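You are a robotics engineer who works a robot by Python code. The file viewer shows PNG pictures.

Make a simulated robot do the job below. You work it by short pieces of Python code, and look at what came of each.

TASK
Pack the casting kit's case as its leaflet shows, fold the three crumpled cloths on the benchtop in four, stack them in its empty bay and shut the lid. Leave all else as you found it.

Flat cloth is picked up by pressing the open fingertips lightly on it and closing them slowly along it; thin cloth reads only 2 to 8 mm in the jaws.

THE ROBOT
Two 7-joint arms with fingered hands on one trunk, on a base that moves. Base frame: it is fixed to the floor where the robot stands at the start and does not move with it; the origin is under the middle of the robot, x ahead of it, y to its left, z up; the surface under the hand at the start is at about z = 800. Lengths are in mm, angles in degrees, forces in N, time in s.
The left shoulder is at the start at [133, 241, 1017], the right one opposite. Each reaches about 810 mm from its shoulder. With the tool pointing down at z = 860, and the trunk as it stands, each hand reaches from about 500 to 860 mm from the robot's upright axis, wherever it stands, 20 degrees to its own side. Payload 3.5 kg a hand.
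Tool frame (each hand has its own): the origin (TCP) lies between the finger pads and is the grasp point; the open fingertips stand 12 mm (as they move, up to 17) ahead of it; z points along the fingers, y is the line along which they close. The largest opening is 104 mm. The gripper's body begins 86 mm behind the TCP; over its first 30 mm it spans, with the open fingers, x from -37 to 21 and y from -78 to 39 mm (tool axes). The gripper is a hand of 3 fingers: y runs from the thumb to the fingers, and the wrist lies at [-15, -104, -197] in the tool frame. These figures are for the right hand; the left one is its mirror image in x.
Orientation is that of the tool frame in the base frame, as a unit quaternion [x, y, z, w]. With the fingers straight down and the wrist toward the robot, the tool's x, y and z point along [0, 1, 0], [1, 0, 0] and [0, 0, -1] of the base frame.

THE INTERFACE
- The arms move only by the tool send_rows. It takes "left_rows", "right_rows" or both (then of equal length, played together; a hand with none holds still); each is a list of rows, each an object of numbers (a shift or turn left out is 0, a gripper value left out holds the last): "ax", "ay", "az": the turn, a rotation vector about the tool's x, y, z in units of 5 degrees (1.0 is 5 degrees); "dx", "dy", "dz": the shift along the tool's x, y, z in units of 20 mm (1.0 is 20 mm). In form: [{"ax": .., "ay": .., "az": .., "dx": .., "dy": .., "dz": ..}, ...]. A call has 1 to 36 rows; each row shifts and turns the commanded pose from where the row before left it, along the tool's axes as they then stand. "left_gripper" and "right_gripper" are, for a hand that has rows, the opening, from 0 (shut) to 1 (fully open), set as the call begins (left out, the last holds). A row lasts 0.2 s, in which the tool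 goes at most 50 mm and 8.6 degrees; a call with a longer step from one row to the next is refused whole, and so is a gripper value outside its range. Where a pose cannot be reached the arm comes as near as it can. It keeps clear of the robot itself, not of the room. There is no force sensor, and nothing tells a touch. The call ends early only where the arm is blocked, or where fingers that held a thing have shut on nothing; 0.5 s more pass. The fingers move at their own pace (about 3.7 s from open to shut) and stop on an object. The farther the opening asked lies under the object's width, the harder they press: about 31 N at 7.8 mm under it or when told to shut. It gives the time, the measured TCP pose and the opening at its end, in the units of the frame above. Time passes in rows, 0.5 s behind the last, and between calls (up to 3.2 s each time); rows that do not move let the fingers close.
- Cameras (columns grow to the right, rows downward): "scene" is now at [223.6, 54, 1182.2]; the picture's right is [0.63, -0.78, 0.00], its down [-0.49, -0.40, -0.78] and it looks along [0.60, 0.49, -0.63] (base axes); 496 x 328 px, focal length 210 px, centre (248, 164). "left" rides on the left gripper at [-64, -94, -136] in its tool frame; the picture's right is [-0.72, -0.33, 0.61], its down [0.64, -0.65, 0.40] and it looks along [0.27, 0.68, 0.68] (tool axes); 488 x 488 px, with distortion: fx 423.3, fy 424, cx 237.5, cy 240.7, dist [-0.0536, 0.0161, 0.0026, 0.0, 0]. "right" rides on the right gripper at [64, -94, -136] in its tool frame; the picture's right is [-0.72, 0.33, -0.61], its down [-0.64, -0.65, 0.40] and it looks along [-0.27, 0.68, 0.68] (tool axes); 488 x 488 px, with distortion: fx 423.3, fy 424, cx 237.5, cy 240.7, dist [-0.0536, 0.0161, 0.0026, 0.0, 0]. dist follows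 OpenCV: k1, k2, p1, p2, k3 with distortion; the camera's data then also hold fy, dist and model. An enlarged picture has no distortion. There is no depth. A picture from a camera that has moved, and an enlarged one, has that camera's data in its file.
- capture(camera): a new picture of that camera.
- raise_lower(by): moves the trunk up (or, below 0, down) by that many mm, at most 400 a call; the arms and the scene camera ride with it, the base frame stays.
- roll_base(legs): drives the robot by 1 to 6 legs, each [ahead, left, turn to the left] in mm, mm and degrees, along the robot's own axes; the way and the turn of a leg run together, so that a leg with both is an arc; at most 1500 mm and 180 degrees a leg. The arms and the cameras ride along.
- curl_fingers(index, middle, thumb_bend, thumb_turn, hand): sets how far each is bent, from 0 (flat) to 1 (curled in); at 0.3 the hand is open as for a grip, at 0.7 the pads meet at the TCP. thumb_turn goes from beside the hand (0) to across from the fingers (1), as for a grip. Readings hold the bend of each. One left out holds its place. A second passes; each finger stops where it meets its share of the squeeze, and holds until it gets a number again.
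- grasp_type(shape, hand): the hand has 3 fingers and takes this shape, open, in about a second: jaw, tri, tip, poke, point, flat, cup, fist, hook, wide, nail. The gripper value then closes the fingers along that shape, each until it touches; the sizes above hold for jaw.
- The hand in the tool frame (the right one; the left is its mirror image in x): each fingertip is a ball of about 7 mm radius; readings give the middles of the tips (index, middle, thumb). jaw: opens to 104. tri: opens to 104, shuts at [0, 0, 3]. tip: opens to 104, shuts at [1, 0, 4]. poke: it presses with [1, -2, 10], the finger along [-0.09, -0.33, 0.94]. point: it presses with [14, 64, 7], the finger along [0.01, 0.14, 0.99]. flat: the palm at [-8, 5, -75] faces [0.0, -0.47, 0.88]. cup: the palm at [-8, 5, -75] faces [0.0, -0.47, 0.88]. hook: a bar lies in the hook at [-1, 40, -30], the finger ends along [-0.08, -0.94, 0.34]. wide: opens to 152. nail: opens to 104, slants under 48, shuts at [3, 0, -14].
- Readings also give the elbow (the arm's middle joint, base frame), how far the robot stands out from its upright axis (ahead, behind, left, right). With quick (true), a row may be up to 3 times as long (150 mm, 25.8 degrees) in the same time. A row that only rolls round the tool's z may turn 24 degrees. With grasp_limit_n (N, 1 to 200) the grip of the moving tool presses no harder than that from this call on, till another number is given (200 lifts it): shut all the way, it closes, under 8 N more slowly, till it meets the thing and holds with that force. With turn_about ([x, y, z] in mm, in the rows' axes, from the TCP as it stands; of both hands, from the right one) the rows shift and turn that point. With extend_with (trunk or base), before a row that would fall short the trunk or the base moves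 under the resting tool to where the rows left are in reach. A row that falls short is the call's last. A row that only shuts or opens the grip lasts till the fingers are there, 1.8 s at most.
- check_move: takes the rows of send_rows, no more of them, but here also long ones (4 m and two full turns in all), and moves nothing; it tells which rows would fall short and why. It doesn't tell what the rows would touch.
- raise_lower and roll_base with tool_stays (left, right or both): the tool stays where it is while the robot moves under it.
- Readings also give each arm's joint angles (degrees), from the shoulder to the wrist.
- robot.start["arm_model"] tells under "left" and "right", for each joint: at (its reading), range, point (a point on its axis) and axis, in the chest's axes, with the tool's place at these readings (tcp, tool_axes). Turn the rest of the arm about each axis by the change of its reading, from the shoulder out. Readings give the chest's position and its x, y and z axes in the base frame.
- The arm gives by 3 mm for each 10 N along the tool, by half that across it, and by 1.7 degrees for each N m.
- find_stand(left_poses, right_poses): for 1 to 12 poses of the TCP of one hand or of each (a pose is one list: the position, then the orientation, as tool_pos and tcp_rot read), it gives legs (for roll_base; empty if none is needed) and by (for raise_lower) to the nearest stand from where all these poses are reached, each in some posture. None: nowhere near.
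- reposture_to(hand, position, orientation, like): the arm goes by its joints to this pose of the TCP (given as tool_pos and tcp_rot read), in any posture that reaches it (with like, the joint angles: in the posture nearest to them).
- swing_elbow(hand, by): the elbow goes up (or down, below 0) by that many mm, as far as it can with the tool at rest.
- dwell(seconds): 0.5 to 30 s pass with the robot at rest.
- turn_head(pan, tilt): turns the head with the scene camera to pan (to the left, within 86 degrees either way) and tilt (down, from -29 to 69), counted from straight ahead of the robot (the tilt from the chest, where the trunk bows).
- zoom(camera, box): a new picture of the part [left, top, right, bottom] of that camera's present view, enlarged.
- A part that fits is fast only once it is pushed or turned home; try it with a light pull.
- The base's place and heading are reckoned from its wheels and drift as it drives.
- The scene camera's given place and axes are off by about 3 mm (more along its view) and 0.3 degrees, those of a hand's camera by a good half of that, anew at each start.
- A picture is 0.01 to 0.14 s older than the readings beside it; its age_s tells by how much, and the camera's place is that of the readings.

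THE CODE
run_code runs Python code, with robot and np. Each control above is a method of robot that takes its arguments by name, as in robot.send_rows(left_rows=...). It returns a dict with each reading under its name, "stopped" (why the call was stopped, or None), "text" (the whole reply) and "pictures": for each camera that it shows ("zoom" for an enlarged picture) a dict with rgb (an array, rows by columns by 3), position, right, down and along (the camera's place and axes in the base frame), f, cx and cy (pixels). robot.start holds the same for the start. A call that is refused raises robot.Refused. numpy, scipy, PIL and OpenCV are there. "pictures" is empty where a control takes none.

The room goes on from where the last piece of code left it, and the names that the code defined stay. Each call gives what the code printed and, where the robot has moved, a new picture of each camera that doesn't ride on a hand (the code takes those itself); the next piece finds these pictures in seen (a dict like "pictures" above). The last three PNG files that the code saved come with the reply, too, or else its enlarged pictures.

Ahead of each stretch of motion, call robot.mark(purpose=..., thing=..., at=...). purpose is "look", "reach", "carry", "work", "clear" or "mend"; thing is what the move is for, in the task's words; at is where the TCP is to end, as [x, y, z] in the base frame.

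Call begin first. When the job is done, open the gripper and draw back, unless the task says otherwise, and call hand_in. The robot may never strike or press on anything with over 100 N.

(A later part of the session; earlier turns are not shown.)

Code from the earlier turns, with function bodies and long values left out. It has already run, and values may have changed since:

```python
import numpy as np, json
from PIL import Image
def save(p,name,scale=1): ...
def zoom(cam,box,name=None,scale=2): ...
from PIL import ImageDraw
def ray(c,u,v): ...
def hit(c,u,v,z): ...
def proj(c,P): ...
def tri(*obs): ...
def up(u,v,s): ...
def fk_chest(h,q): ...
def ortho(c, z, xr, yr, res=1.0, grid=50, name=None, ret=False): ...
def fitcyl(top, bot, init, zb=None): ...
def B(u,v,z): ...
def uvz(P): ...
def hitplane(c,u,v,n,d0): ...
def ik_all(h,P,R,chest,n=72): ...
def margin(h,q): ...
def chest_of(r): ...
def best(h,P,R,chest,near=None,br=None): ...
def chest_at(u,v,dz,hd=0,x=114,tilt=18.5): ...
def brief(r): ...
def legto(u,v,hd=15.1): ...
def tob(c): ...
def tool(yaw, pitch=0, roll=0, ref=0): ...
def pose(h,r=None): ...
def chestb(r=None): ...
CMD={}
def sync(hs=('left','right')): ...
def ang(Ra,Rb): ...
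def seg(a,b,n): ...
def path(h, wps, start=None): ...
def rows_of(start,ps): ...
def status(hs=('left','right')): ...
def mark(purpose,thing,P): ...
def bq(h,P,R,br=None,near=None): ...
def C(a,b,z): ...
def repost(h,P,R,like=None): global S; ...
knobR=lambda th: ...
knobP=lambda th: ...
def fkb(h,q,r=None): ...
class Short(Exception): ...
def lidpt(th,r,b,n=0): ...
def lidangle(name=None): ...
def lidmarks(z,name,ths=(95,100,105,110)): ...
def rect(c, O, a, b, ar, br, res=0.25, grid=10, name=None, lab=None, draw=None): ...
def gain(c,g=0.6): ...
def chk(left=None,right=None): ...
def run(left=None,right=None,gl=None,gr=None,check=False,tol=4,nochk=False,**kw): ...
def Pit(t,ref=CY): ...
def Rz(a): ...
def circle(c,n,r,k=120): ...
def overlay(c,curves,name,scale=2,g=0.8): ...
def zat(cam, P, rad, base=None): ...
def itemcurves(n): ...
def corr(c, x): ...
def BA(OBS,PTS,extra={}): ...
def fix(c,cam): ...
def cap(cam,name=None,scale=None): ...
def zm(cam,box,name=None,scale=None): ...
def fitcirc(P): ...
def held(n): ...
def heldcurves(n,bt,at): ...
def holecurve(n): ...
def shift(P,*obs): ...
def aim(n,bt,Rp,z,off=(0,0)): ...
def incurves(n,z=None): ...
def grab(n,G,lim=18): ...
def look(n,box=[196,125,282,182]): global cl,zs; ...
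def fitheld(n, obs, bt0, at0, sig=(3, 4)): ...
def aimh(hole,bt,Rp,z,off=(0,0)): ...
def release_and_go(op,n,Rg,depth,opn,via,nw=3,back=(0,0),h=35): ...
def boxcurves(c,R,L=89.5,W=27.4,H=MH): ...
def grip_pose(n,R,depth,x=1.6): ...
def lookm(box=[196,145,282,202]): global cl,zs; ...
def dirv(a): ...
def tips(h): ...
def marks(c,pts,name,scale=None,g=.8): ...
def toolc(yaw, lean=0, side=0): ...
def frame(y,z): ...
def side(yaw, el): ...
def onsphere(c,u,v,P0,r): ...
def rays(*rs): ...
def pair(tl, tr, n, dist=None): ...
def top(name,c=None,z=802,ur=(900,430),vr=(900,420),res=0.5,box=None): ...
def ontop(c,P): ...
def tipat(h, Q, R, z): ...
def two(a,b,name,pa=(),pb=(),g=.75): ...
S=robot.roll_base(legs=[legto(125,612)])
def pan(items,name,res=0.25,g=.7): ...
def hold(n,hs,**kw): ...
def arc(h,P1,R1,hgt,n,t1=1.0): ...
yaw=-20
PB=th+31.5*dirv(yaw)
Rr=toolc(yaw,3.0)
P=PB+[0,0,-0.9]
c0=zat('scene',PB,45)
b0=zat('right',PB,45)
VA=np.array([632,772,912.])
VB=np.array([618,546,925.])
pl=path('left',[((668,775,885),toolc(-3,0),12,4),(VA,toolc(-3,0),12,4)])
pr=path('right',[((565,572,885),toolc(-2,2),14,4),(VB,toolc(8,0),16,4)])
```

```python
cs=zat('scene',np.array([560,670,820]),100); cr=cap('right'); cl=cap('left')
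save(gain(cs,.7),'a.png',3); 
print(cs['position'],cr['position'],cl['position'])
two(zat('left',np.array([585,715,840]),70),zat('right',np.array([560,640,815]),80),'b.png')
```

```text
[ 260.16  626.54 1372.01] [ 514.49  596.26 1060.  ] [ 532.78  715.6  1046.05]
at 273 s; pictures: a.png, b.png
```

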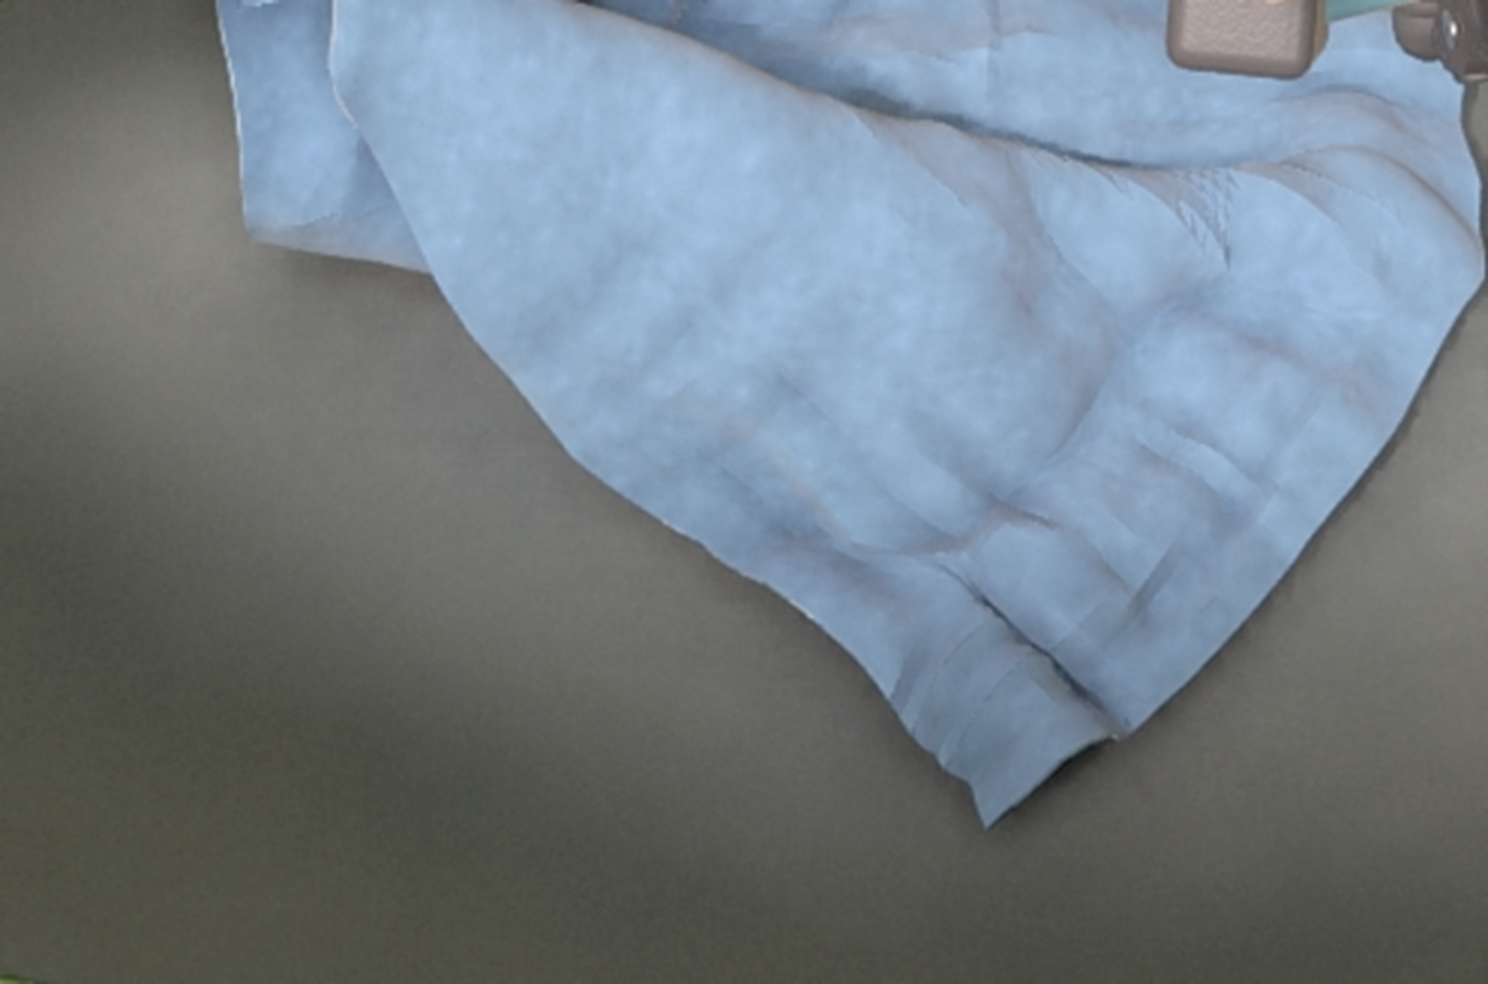

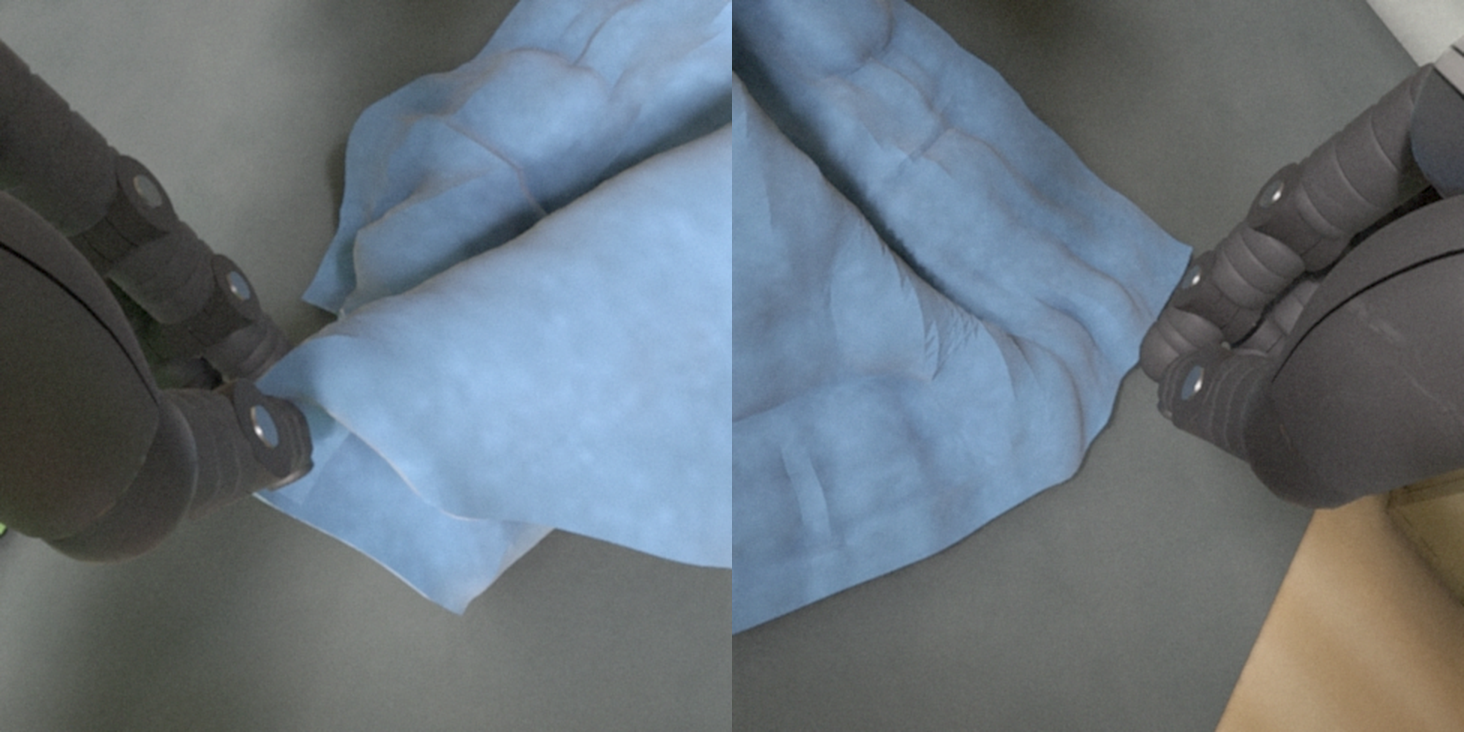

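```python
def bythumb(Q,R,op): return np.asarray(Q,float)-R@np.array([0,-(op/2+8.5),2.4])
yaw=-10; op=50; Rr=toolc(yaw,6); Q=np.array([514,614,808.8]); P=bythumb(Q,Rr,op)
mark('mend','blue cloth',P)
run(right=path('right',[(P+[8,-12,55],toolc(-4,5),30),(P+[0,0,25],Rr,16)]),gr=op,grasp_limit_n=20)
print(S['right_fingertips'])
b=zat('right',np.array([530,618,806]),60); save(gain(b,.7),'b.png',2)
pan([(b,804,(690,560),(600,480)),(cs,804,(690,560),(600,480))],'a.png',res=.2)
```

```text
right at [545.6 608.7 840.1] err [-1.   0.4  0.4] 0.3 open 49.9 q [51, 12, -85, 107, 3, -102, 93]
[[6.0, 32.3, 3.6], [-11.0, 32.1, 4.1], [0.2, -32.9, 3.2]]
at 275 s; pictures: scene, b.png, a.png
```

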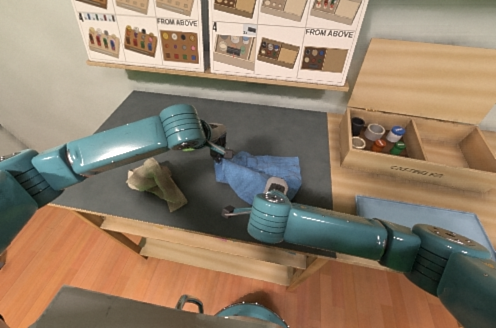

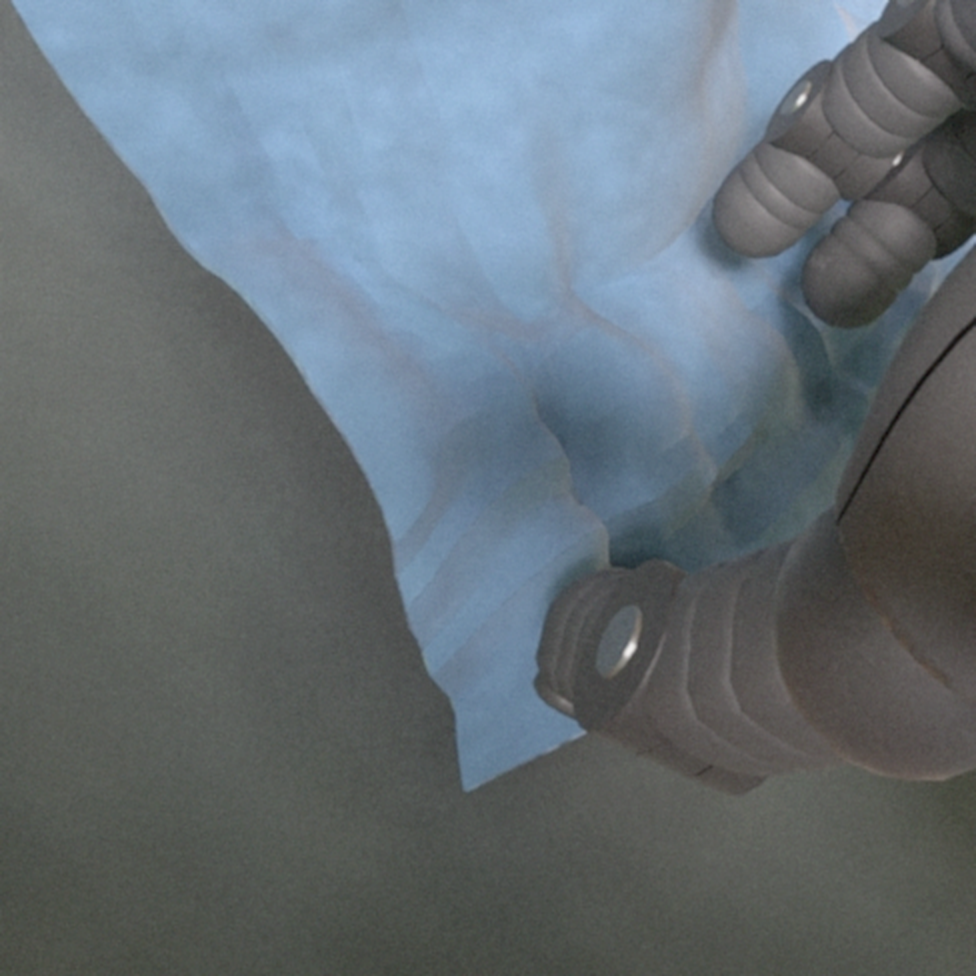

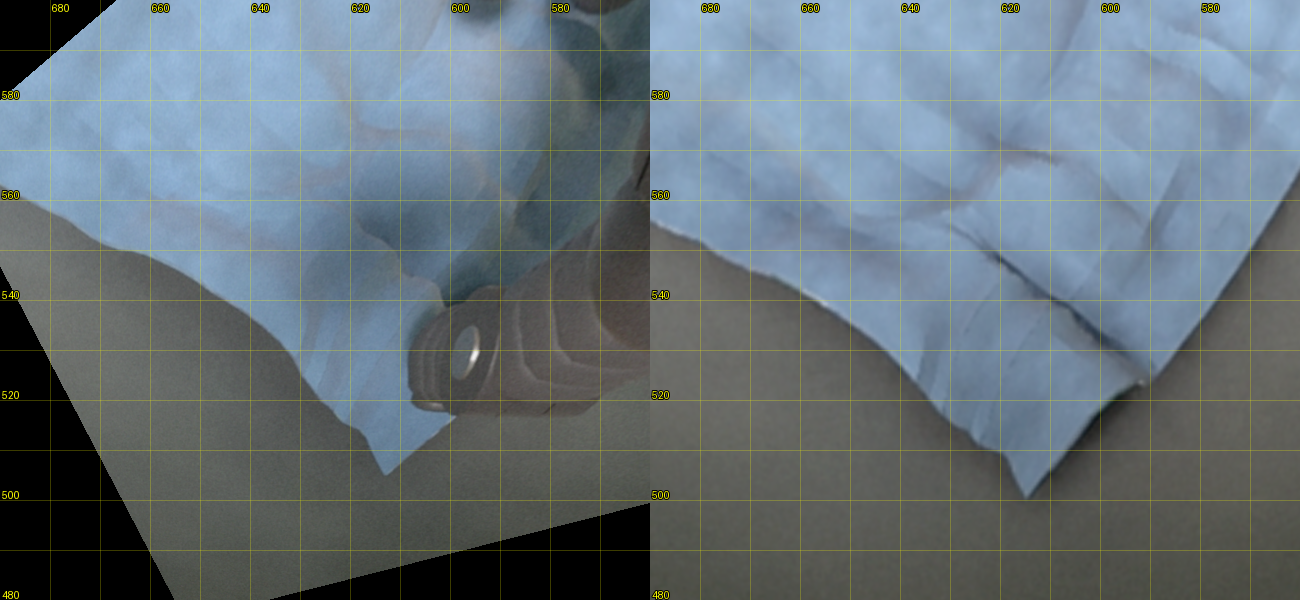

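```python
Q=np.array([517,612,809.2]); P=bythumb(Q,Rr,op)
pr=path('right',[(P+[0,0,5],Rr,11),(P,Rr,3),(P+32*dirv(yaw),Rr,4)])
try: run(right=pr,tol=6)
except Short as e: print(e)
print(S['right_fingertips'],tips('right').round(1))
b=zat('right',pose('right')[0],65); save(gain(b,.7),'b.png',2)
c=zat('scene',np.array([570,640,815]),90); save(gain(c,.7),'a.png',2)
```

```text
right at [580.4 600.7 816.6] err [-0.6  0.   1.5] 0.3 open 49.0 q [52, 13, -84, 99, 4, -94, 92]
[[6.0, 32.3, 3.6], [-11.0, 32.1, 4.1], [0.3, -32.6, 3.0]] [[613.5 600.8 816.4]
 [610.3 584.1 815.9]
 [548.9 606.8 810.2]]
at 278 s; pictures: scene, b.png, a.png
```

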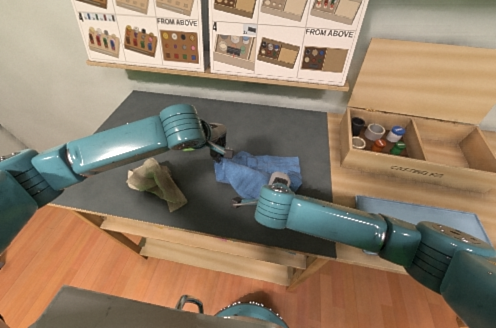

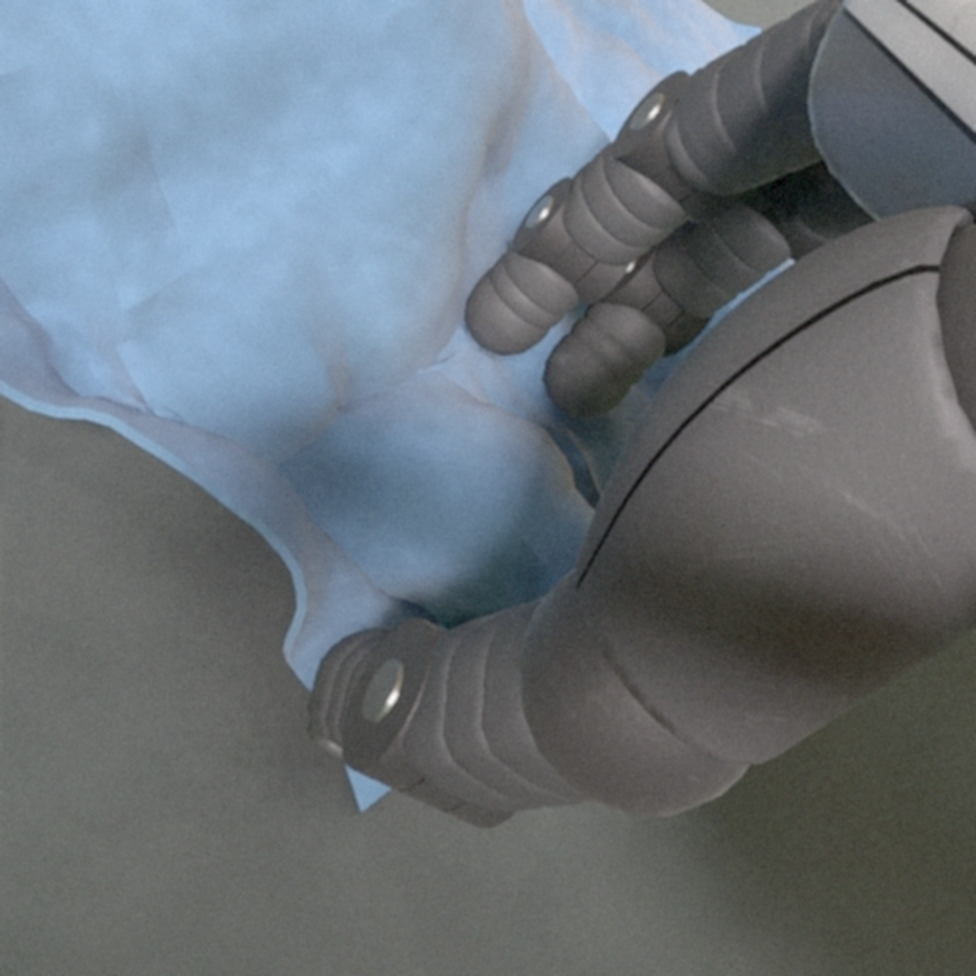

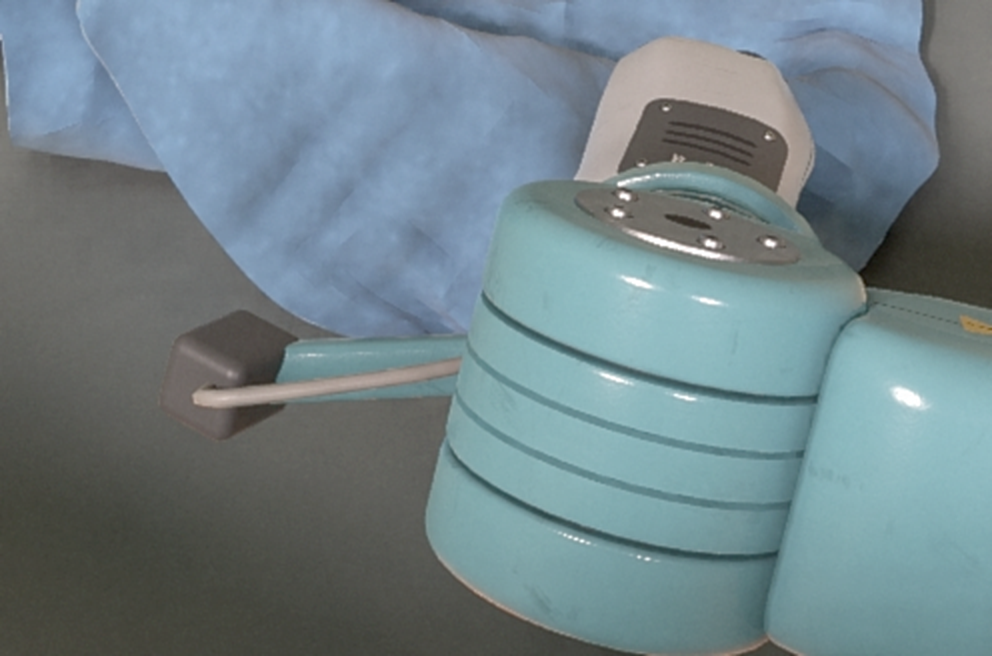

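```python
def gather(h,yaw,lean,steps,zc=809.9,press=1.2,pics=True):
    ims=[]
    for op_ in steps:
        T=np.array(S[h+'_fingertips']); f=(T[0]+T[1])/2; t=T[2]; sep=f[1]-t[1]
        lean=float(np.clip(np.degrees(np.arctan2(f[2]-t[2],sep)),-4,7)); R=toolc(yaw,lean)
        m=(f+t)/2; Pm=pose(h)[0]+pose(h)[1]@m; P=Pm-R@m; P[2]=zc-press-(R@m)[2]
        try: run(**{h:[(P,R),(P,R)],'g'+h[0]:op_},nochk=True,quiet=True,tol=7)
        except Short as e: print('!',e)
        print(op_,'lean %.1f'%lean,'open',S[h+'_opening'],'dz %.1f'%(pose(h)[0][2]-CMD[h][0][2]),tips(h).round(1).tolist())
        if pics: ims.append(zat(h,pose(h)[0],55))
    return ims
def gap(h):
    T=np.array(S[h+'_fingertips']); return np.linalg.norm(T[:2]-T[2],axis=1).round(1)
ims=gather('right',yaw,6,[38,26,14])
two(ims[0],ims[1],'a.png'); save(gain(ims[2],.7),'b.png',2)
```

```text
38 lean 0.8 open 38.4 dz 1.1 [[604.6, 602.5, 809.6], [602.2, 585.0, 809.4], [552.8, 605.9, 809.7]]
26 lean 0.9 open 27.1 dz 1.1 [[593.5, 603.7, 811.5], [594.2, 586.7, 811.5], [566.9, 605.1, 813.0]]
14 lean 3.5 open 14.9 dz 2.2 [[588.9, 604.5, 810.1], [588.2, 588.6, 809.5], [566.2, 604.7, 809.2]]
at 281 s; pictures: scene, a.png, b.png
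```

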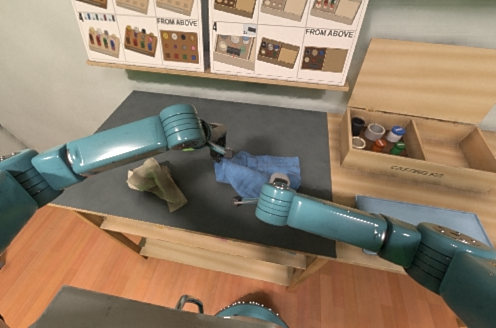

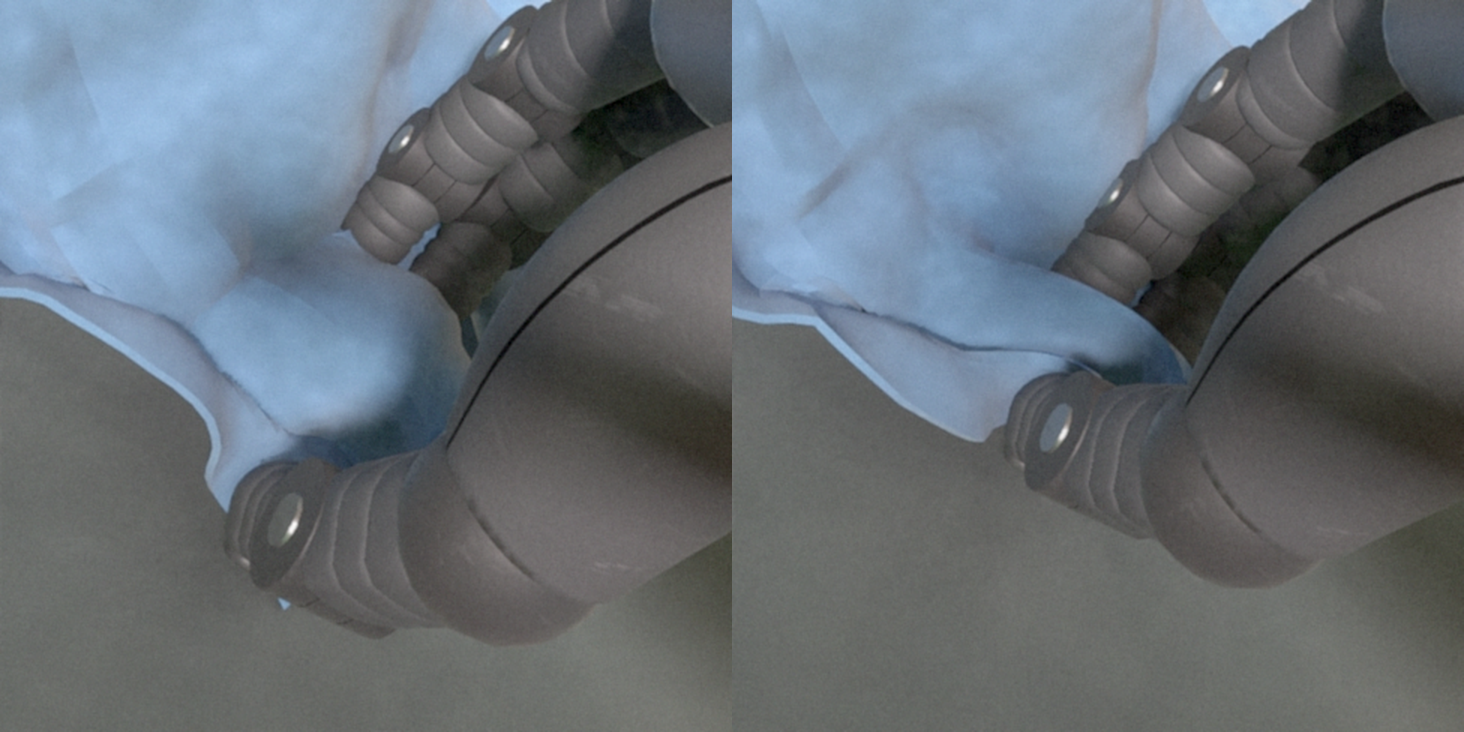

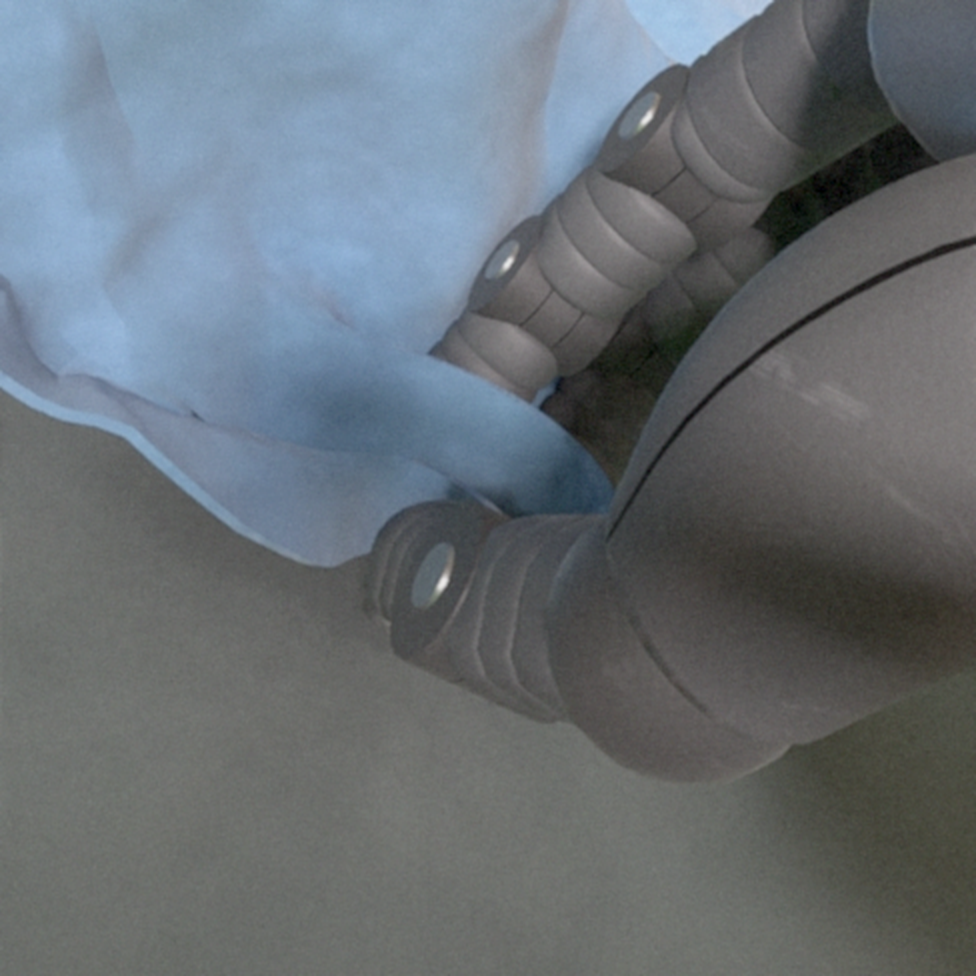

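```python
P0,R0=CMD['right']
try: run(right=[(P0+[0,0,1.5],R0)]*2+[(P0+[0,0,2.5],R0)]*3,gr=0,nochk=True,tol=7)
except Short as e: print(e)
print(S['right_opening'],S['right_fingertips'],gap('right'),gap('left'))
b0=zat('right',pose('right')[0],55)
if gap('right').max()>13:
    mark('work','blue cloth',(615,566,918))
    run(right=path('right',[(P0+[0,-3,14],R0,6),((590,580,870),toolc(0,2),14),((615,566,918),toolc(8,0),14)]))
    print(S['right_opening'],S['right_fingertips'],gap('right'))
two(b0,cap('right'),'a.png')
c=zat('scene',np.array([640,660,850]),170); save(gain(c,.7),'b.png',3)
```

```text
right at [577.3 600.7 812.9] err [-0.8 -0.3  0.7] 0.4 open 6.0 q [53, 13, -84, 99, 7, -93, 92]
6.0 [[7.2, 7.7, 3.2], [-11.0, 7.9, 3.2], [0.9, -7.2, 1.4]] [16.3 19.3] [16.2 15.9]
right at [614.6 565.8 918.9] err [-0.4 -0.2  0.9] 0.1 open 2.6 q [65, 25, -74, 110, 29, -87, 68]
2.6 [[7.8, 7.3, 4.6], [-11.1, 4.5, 2.7], [1.8, -6.2, 2.0]] [15.  16.8]
at 285 s; pictures: scene, a.png, b.png
```

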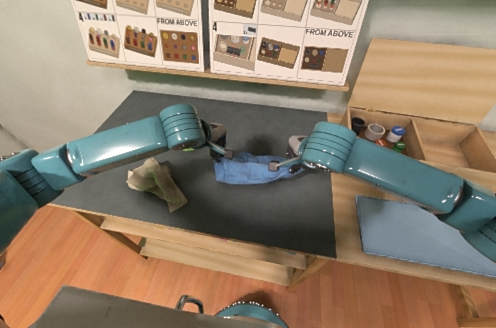

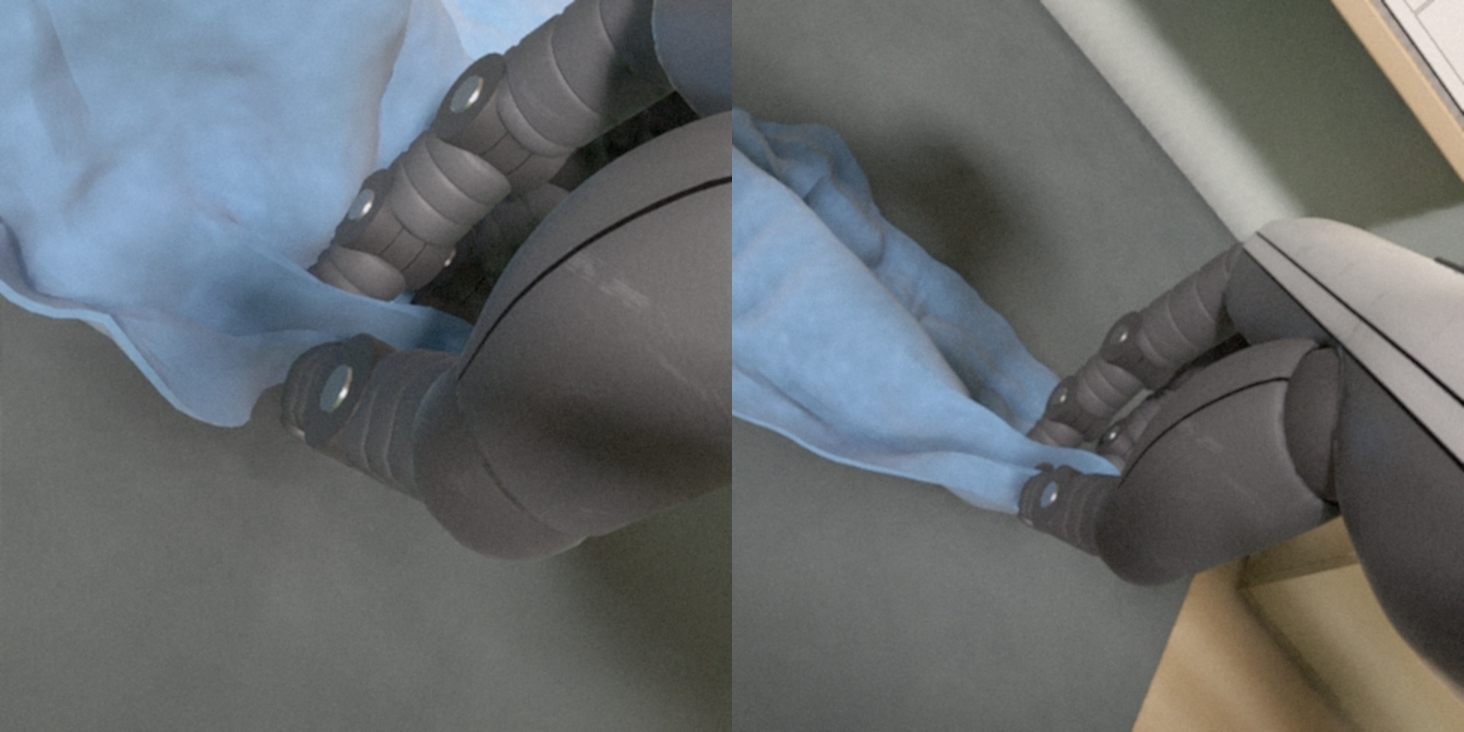

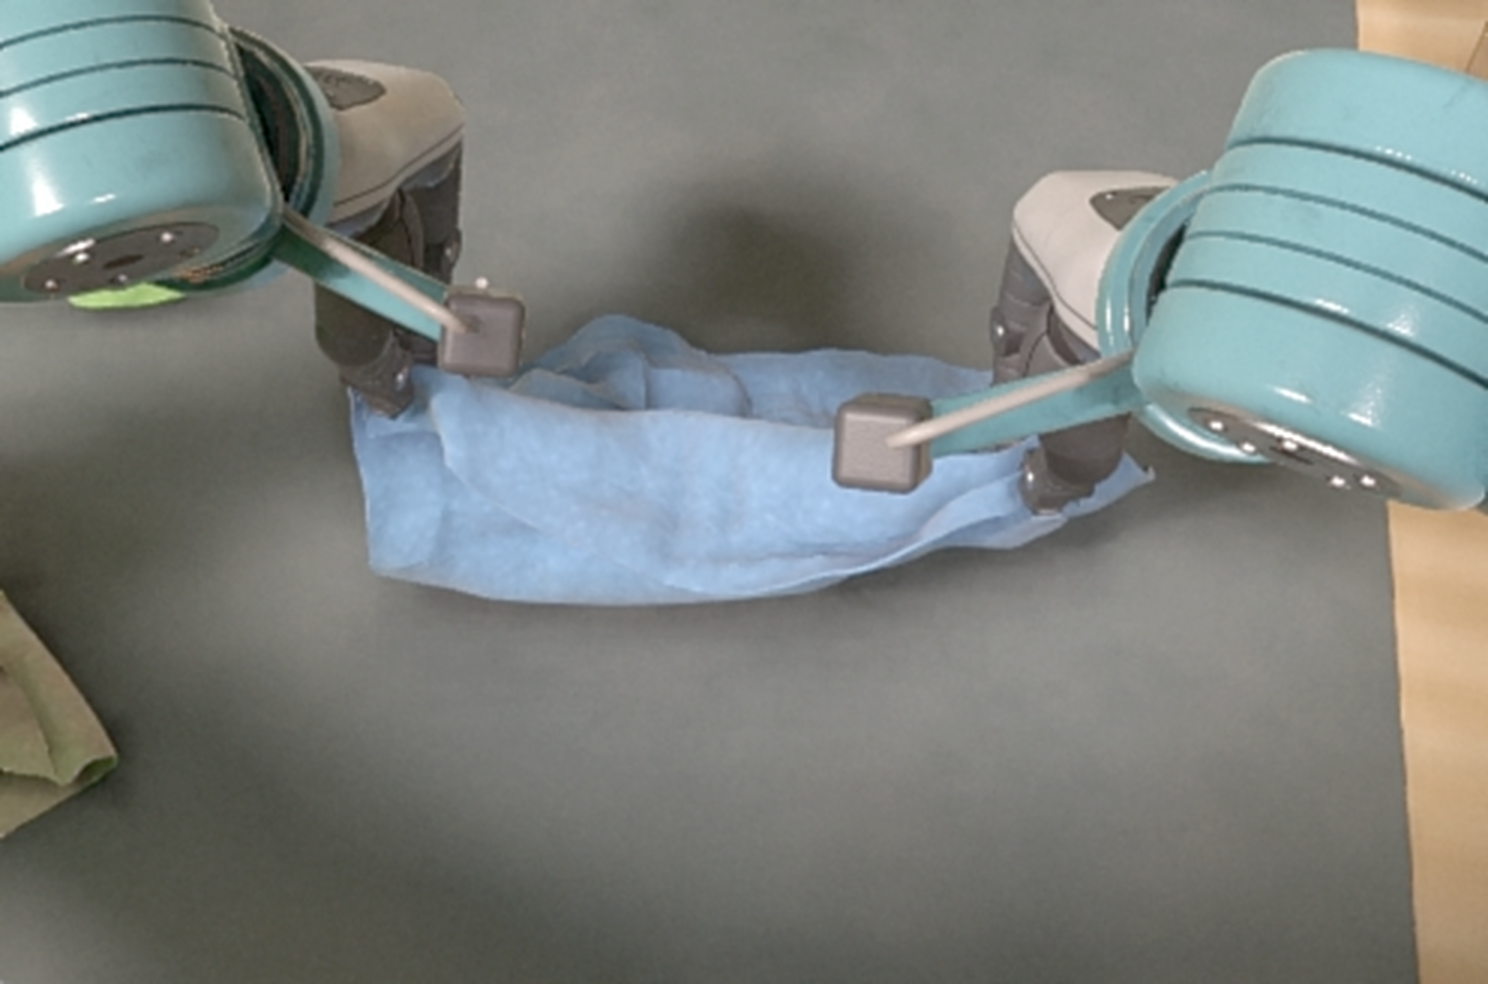

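```python
TA=np.array([700,778,840.]); TB=np.array([716,570,826.]); mark('work','blue cloth',TB)
pl=path('left',[((668,777,892),toolc(0,0),14,3),(TA,toolc(4,0),14,5)]); pr=path('right',[((668,567,893),toolc(5,0),14,3),(TB,toolc(2,0),14,5)])
n=max(len(pl),len(pr)); pl=path('left',[((668,777,892),toolc(0,0),99,4),(TA,toolc(4,0),99,6)]); pr=path('right',[((668,567,893),toolc(5,0),99,4),(TB,toolc(2,0),99,6)])
run(pl,pr); print(gap('left'),gap('right'))
c1=top('b.png',box=[175,95,335,240],ur=(860,440),vr=(880,420),res=0.45)
two(cap('left'),cap('right'),'a.png')
```

```text
left at [699.7 779.1 839.9] err [-0.3  1.1 -0.1] 0.3 open 0.0 q [56, 31, -66, 89, 24, -69, 61]
right at [714.7 569.6 826. ] err [-1.3 -0.4  0. ] 0.2 open 2.6 q [63, 13, -76, 72, 24, -66, 63]
[16.2 15.9] [15.  16.8]
at 288 s; pictures: scene, b.png, a.png
```

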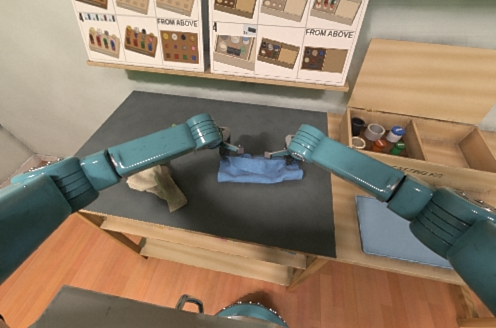

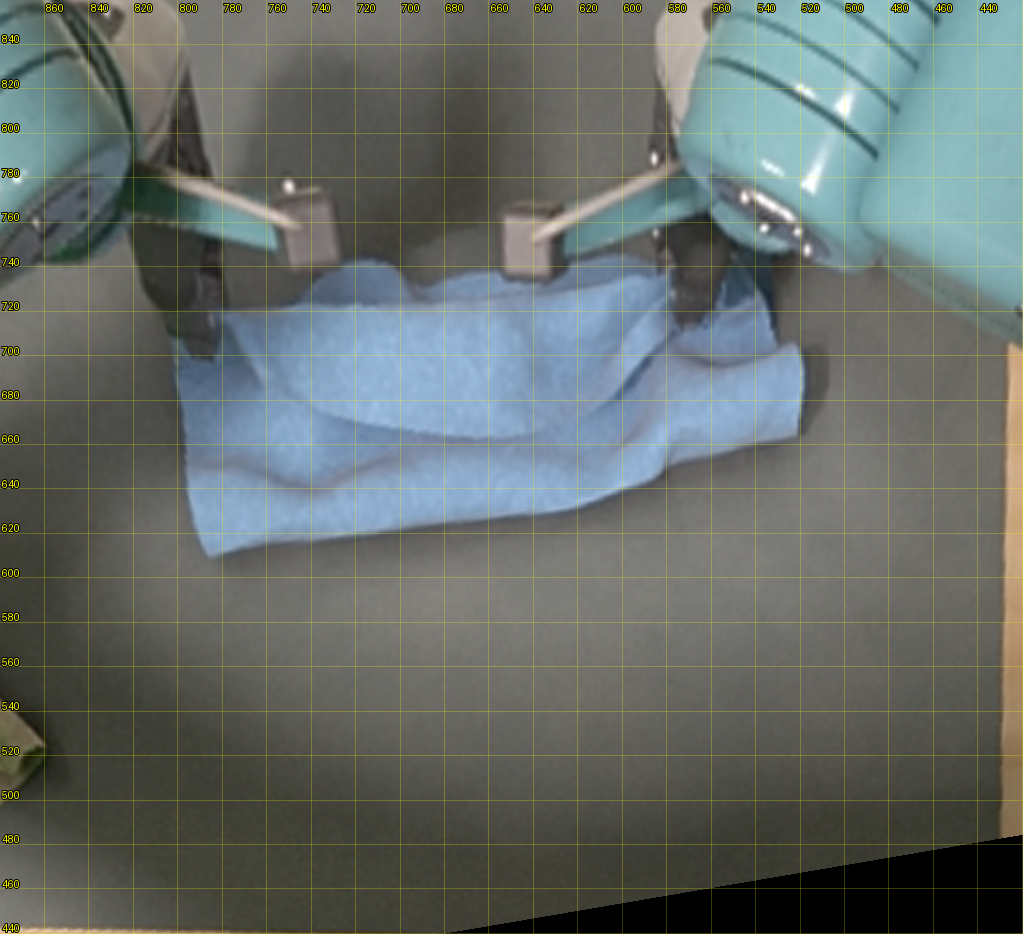

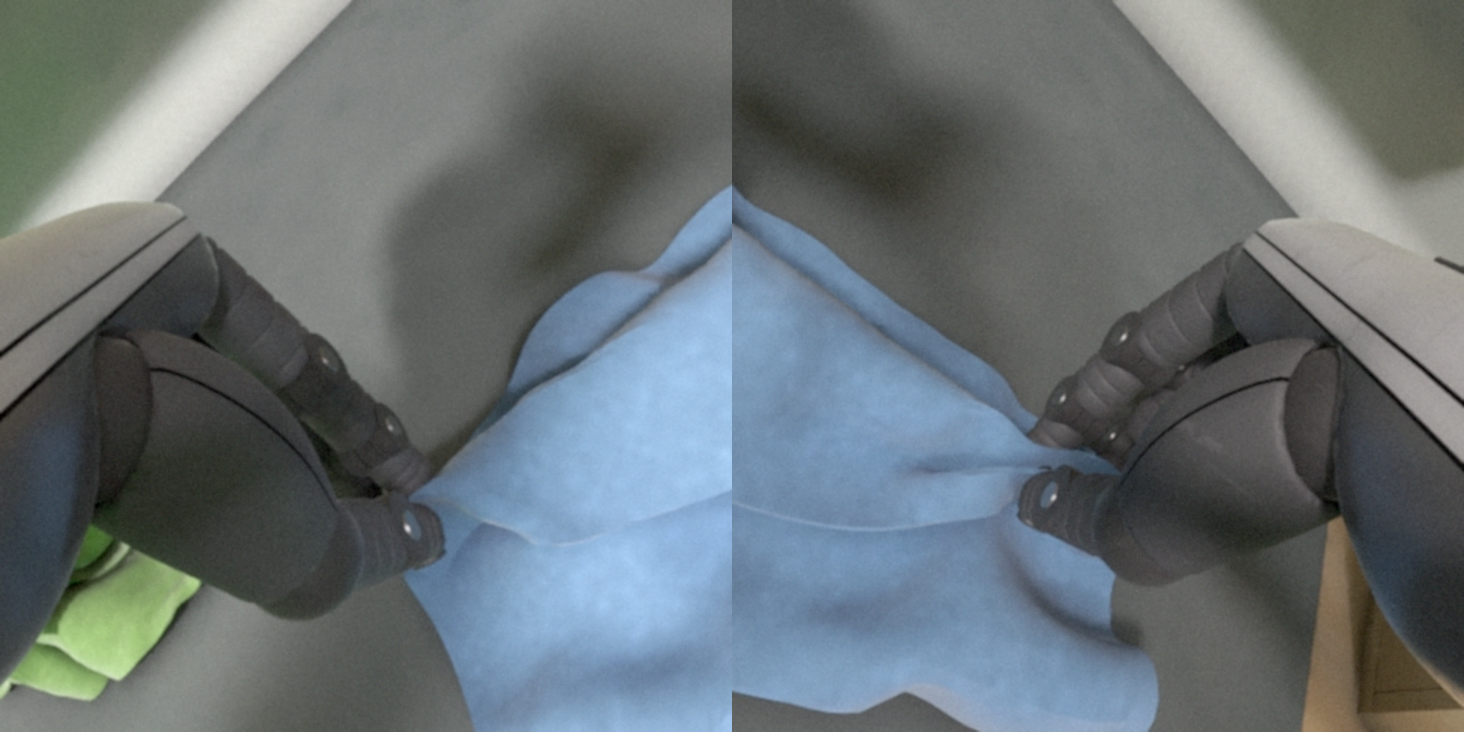

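```python
mark('clear','blue cloth',TB+[0,0,55])
pl=[CMD['left']]+path('left',[(TA+[6,0,12],None,7,2),(TA+[-10,0,50],None,14,3)]); pr=[CMD['right']]+path('right',[(TB+[6,0,12],None,7,2),(TB+[-10,0,60],None,16,3)])
run(pl,pr,gl=36,gr=40)
c1=top('b.png',box=[195,115,325,215],ur=(820,540),vr=(860,480),res=0.3)
two(cap('left'),cap('right'),'a.png')
```

```text
left at [690.1 779.5 889.9] err [ 0.1  1.5 -0.1] 0.3 open 35.5 q [60, 34, -65, 98, 28, -77, 62]
right at [705.7 569.6 886.4] err [-0.3 -0.4  0.4] 0.3 open 39.8 q [67, 16, -74, 83, 28, -75, 64]
at 290 s; pictures: scene, b.png, a.png
```

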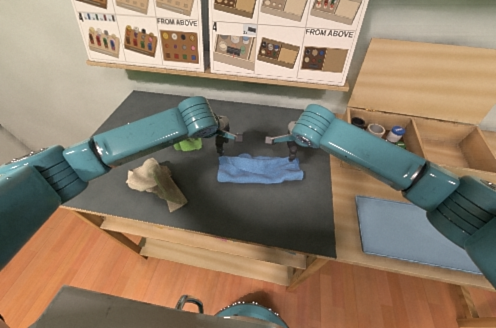

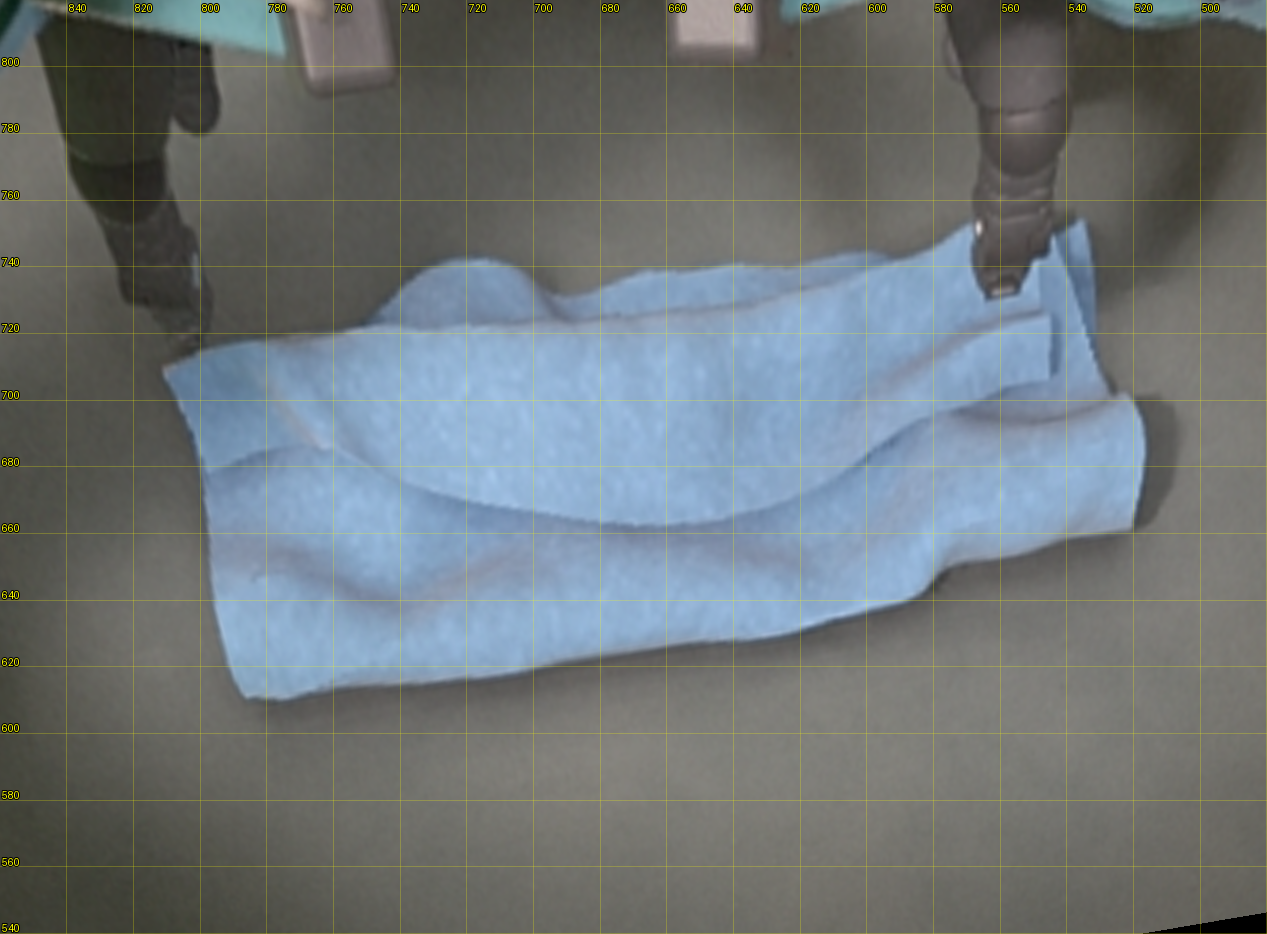

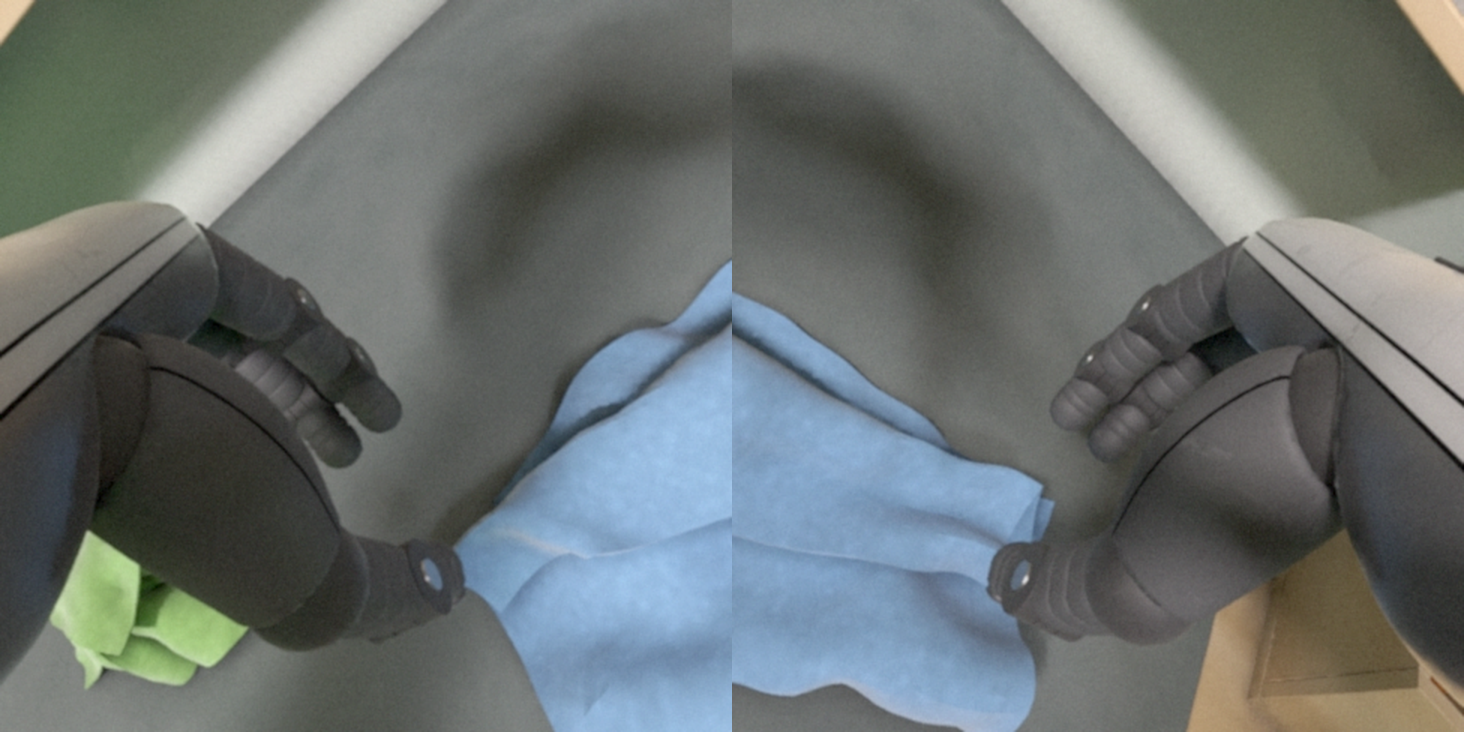

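```python
sA=zat('scene',np.array([685,775,820]),45); sB=zat('scene',np.array([700,560,820]),45)
lA=zat('left',np.array([680,765,820]),65); rB=zat('right',np.array([700,570,820]),65)
def four(cs,name,pts=None,g=.75):
    ims=[]
    for i,c in enumerate(cs):
        im=Image.fromarray(gain(c,g)['rgb']); H,W=c['rgb'].shape[:2]; s=1.5; im=im.resize((int(W*s),int(H*s)),Image.LANCZOS); d=ImageDraw.Draw(im)
        for P in (pts or []):
            u,v=np.nan_to_num((proj(c,P)+.5)*s,nan=-99); d.line([u-6,v,u+6,v],fill='red'); d.line([u,v-6,u,v+6],fill='red')
        ims.append(im)
    o=Image.new('RGB',(1500,1230)); 
    for im,xy in zip(ims,[(0,0),(750,0),(0,735),(750,735)]): o.paste(im,xy)
    o.save(name)
def f4(i,x,y): return up(x-750*(i%2),y-735*(i//2),1.5)
four([lA,rB,sA,sB],'a.png')
print(lA['position'],rB['position'],sA['position'])
```

```text
[ 599.07  709.8  1024.06] [ 608.66  630.1  1020.6 ] [ 260.42  626.37 1371.21]
at 290 s; pictures: a.png
```

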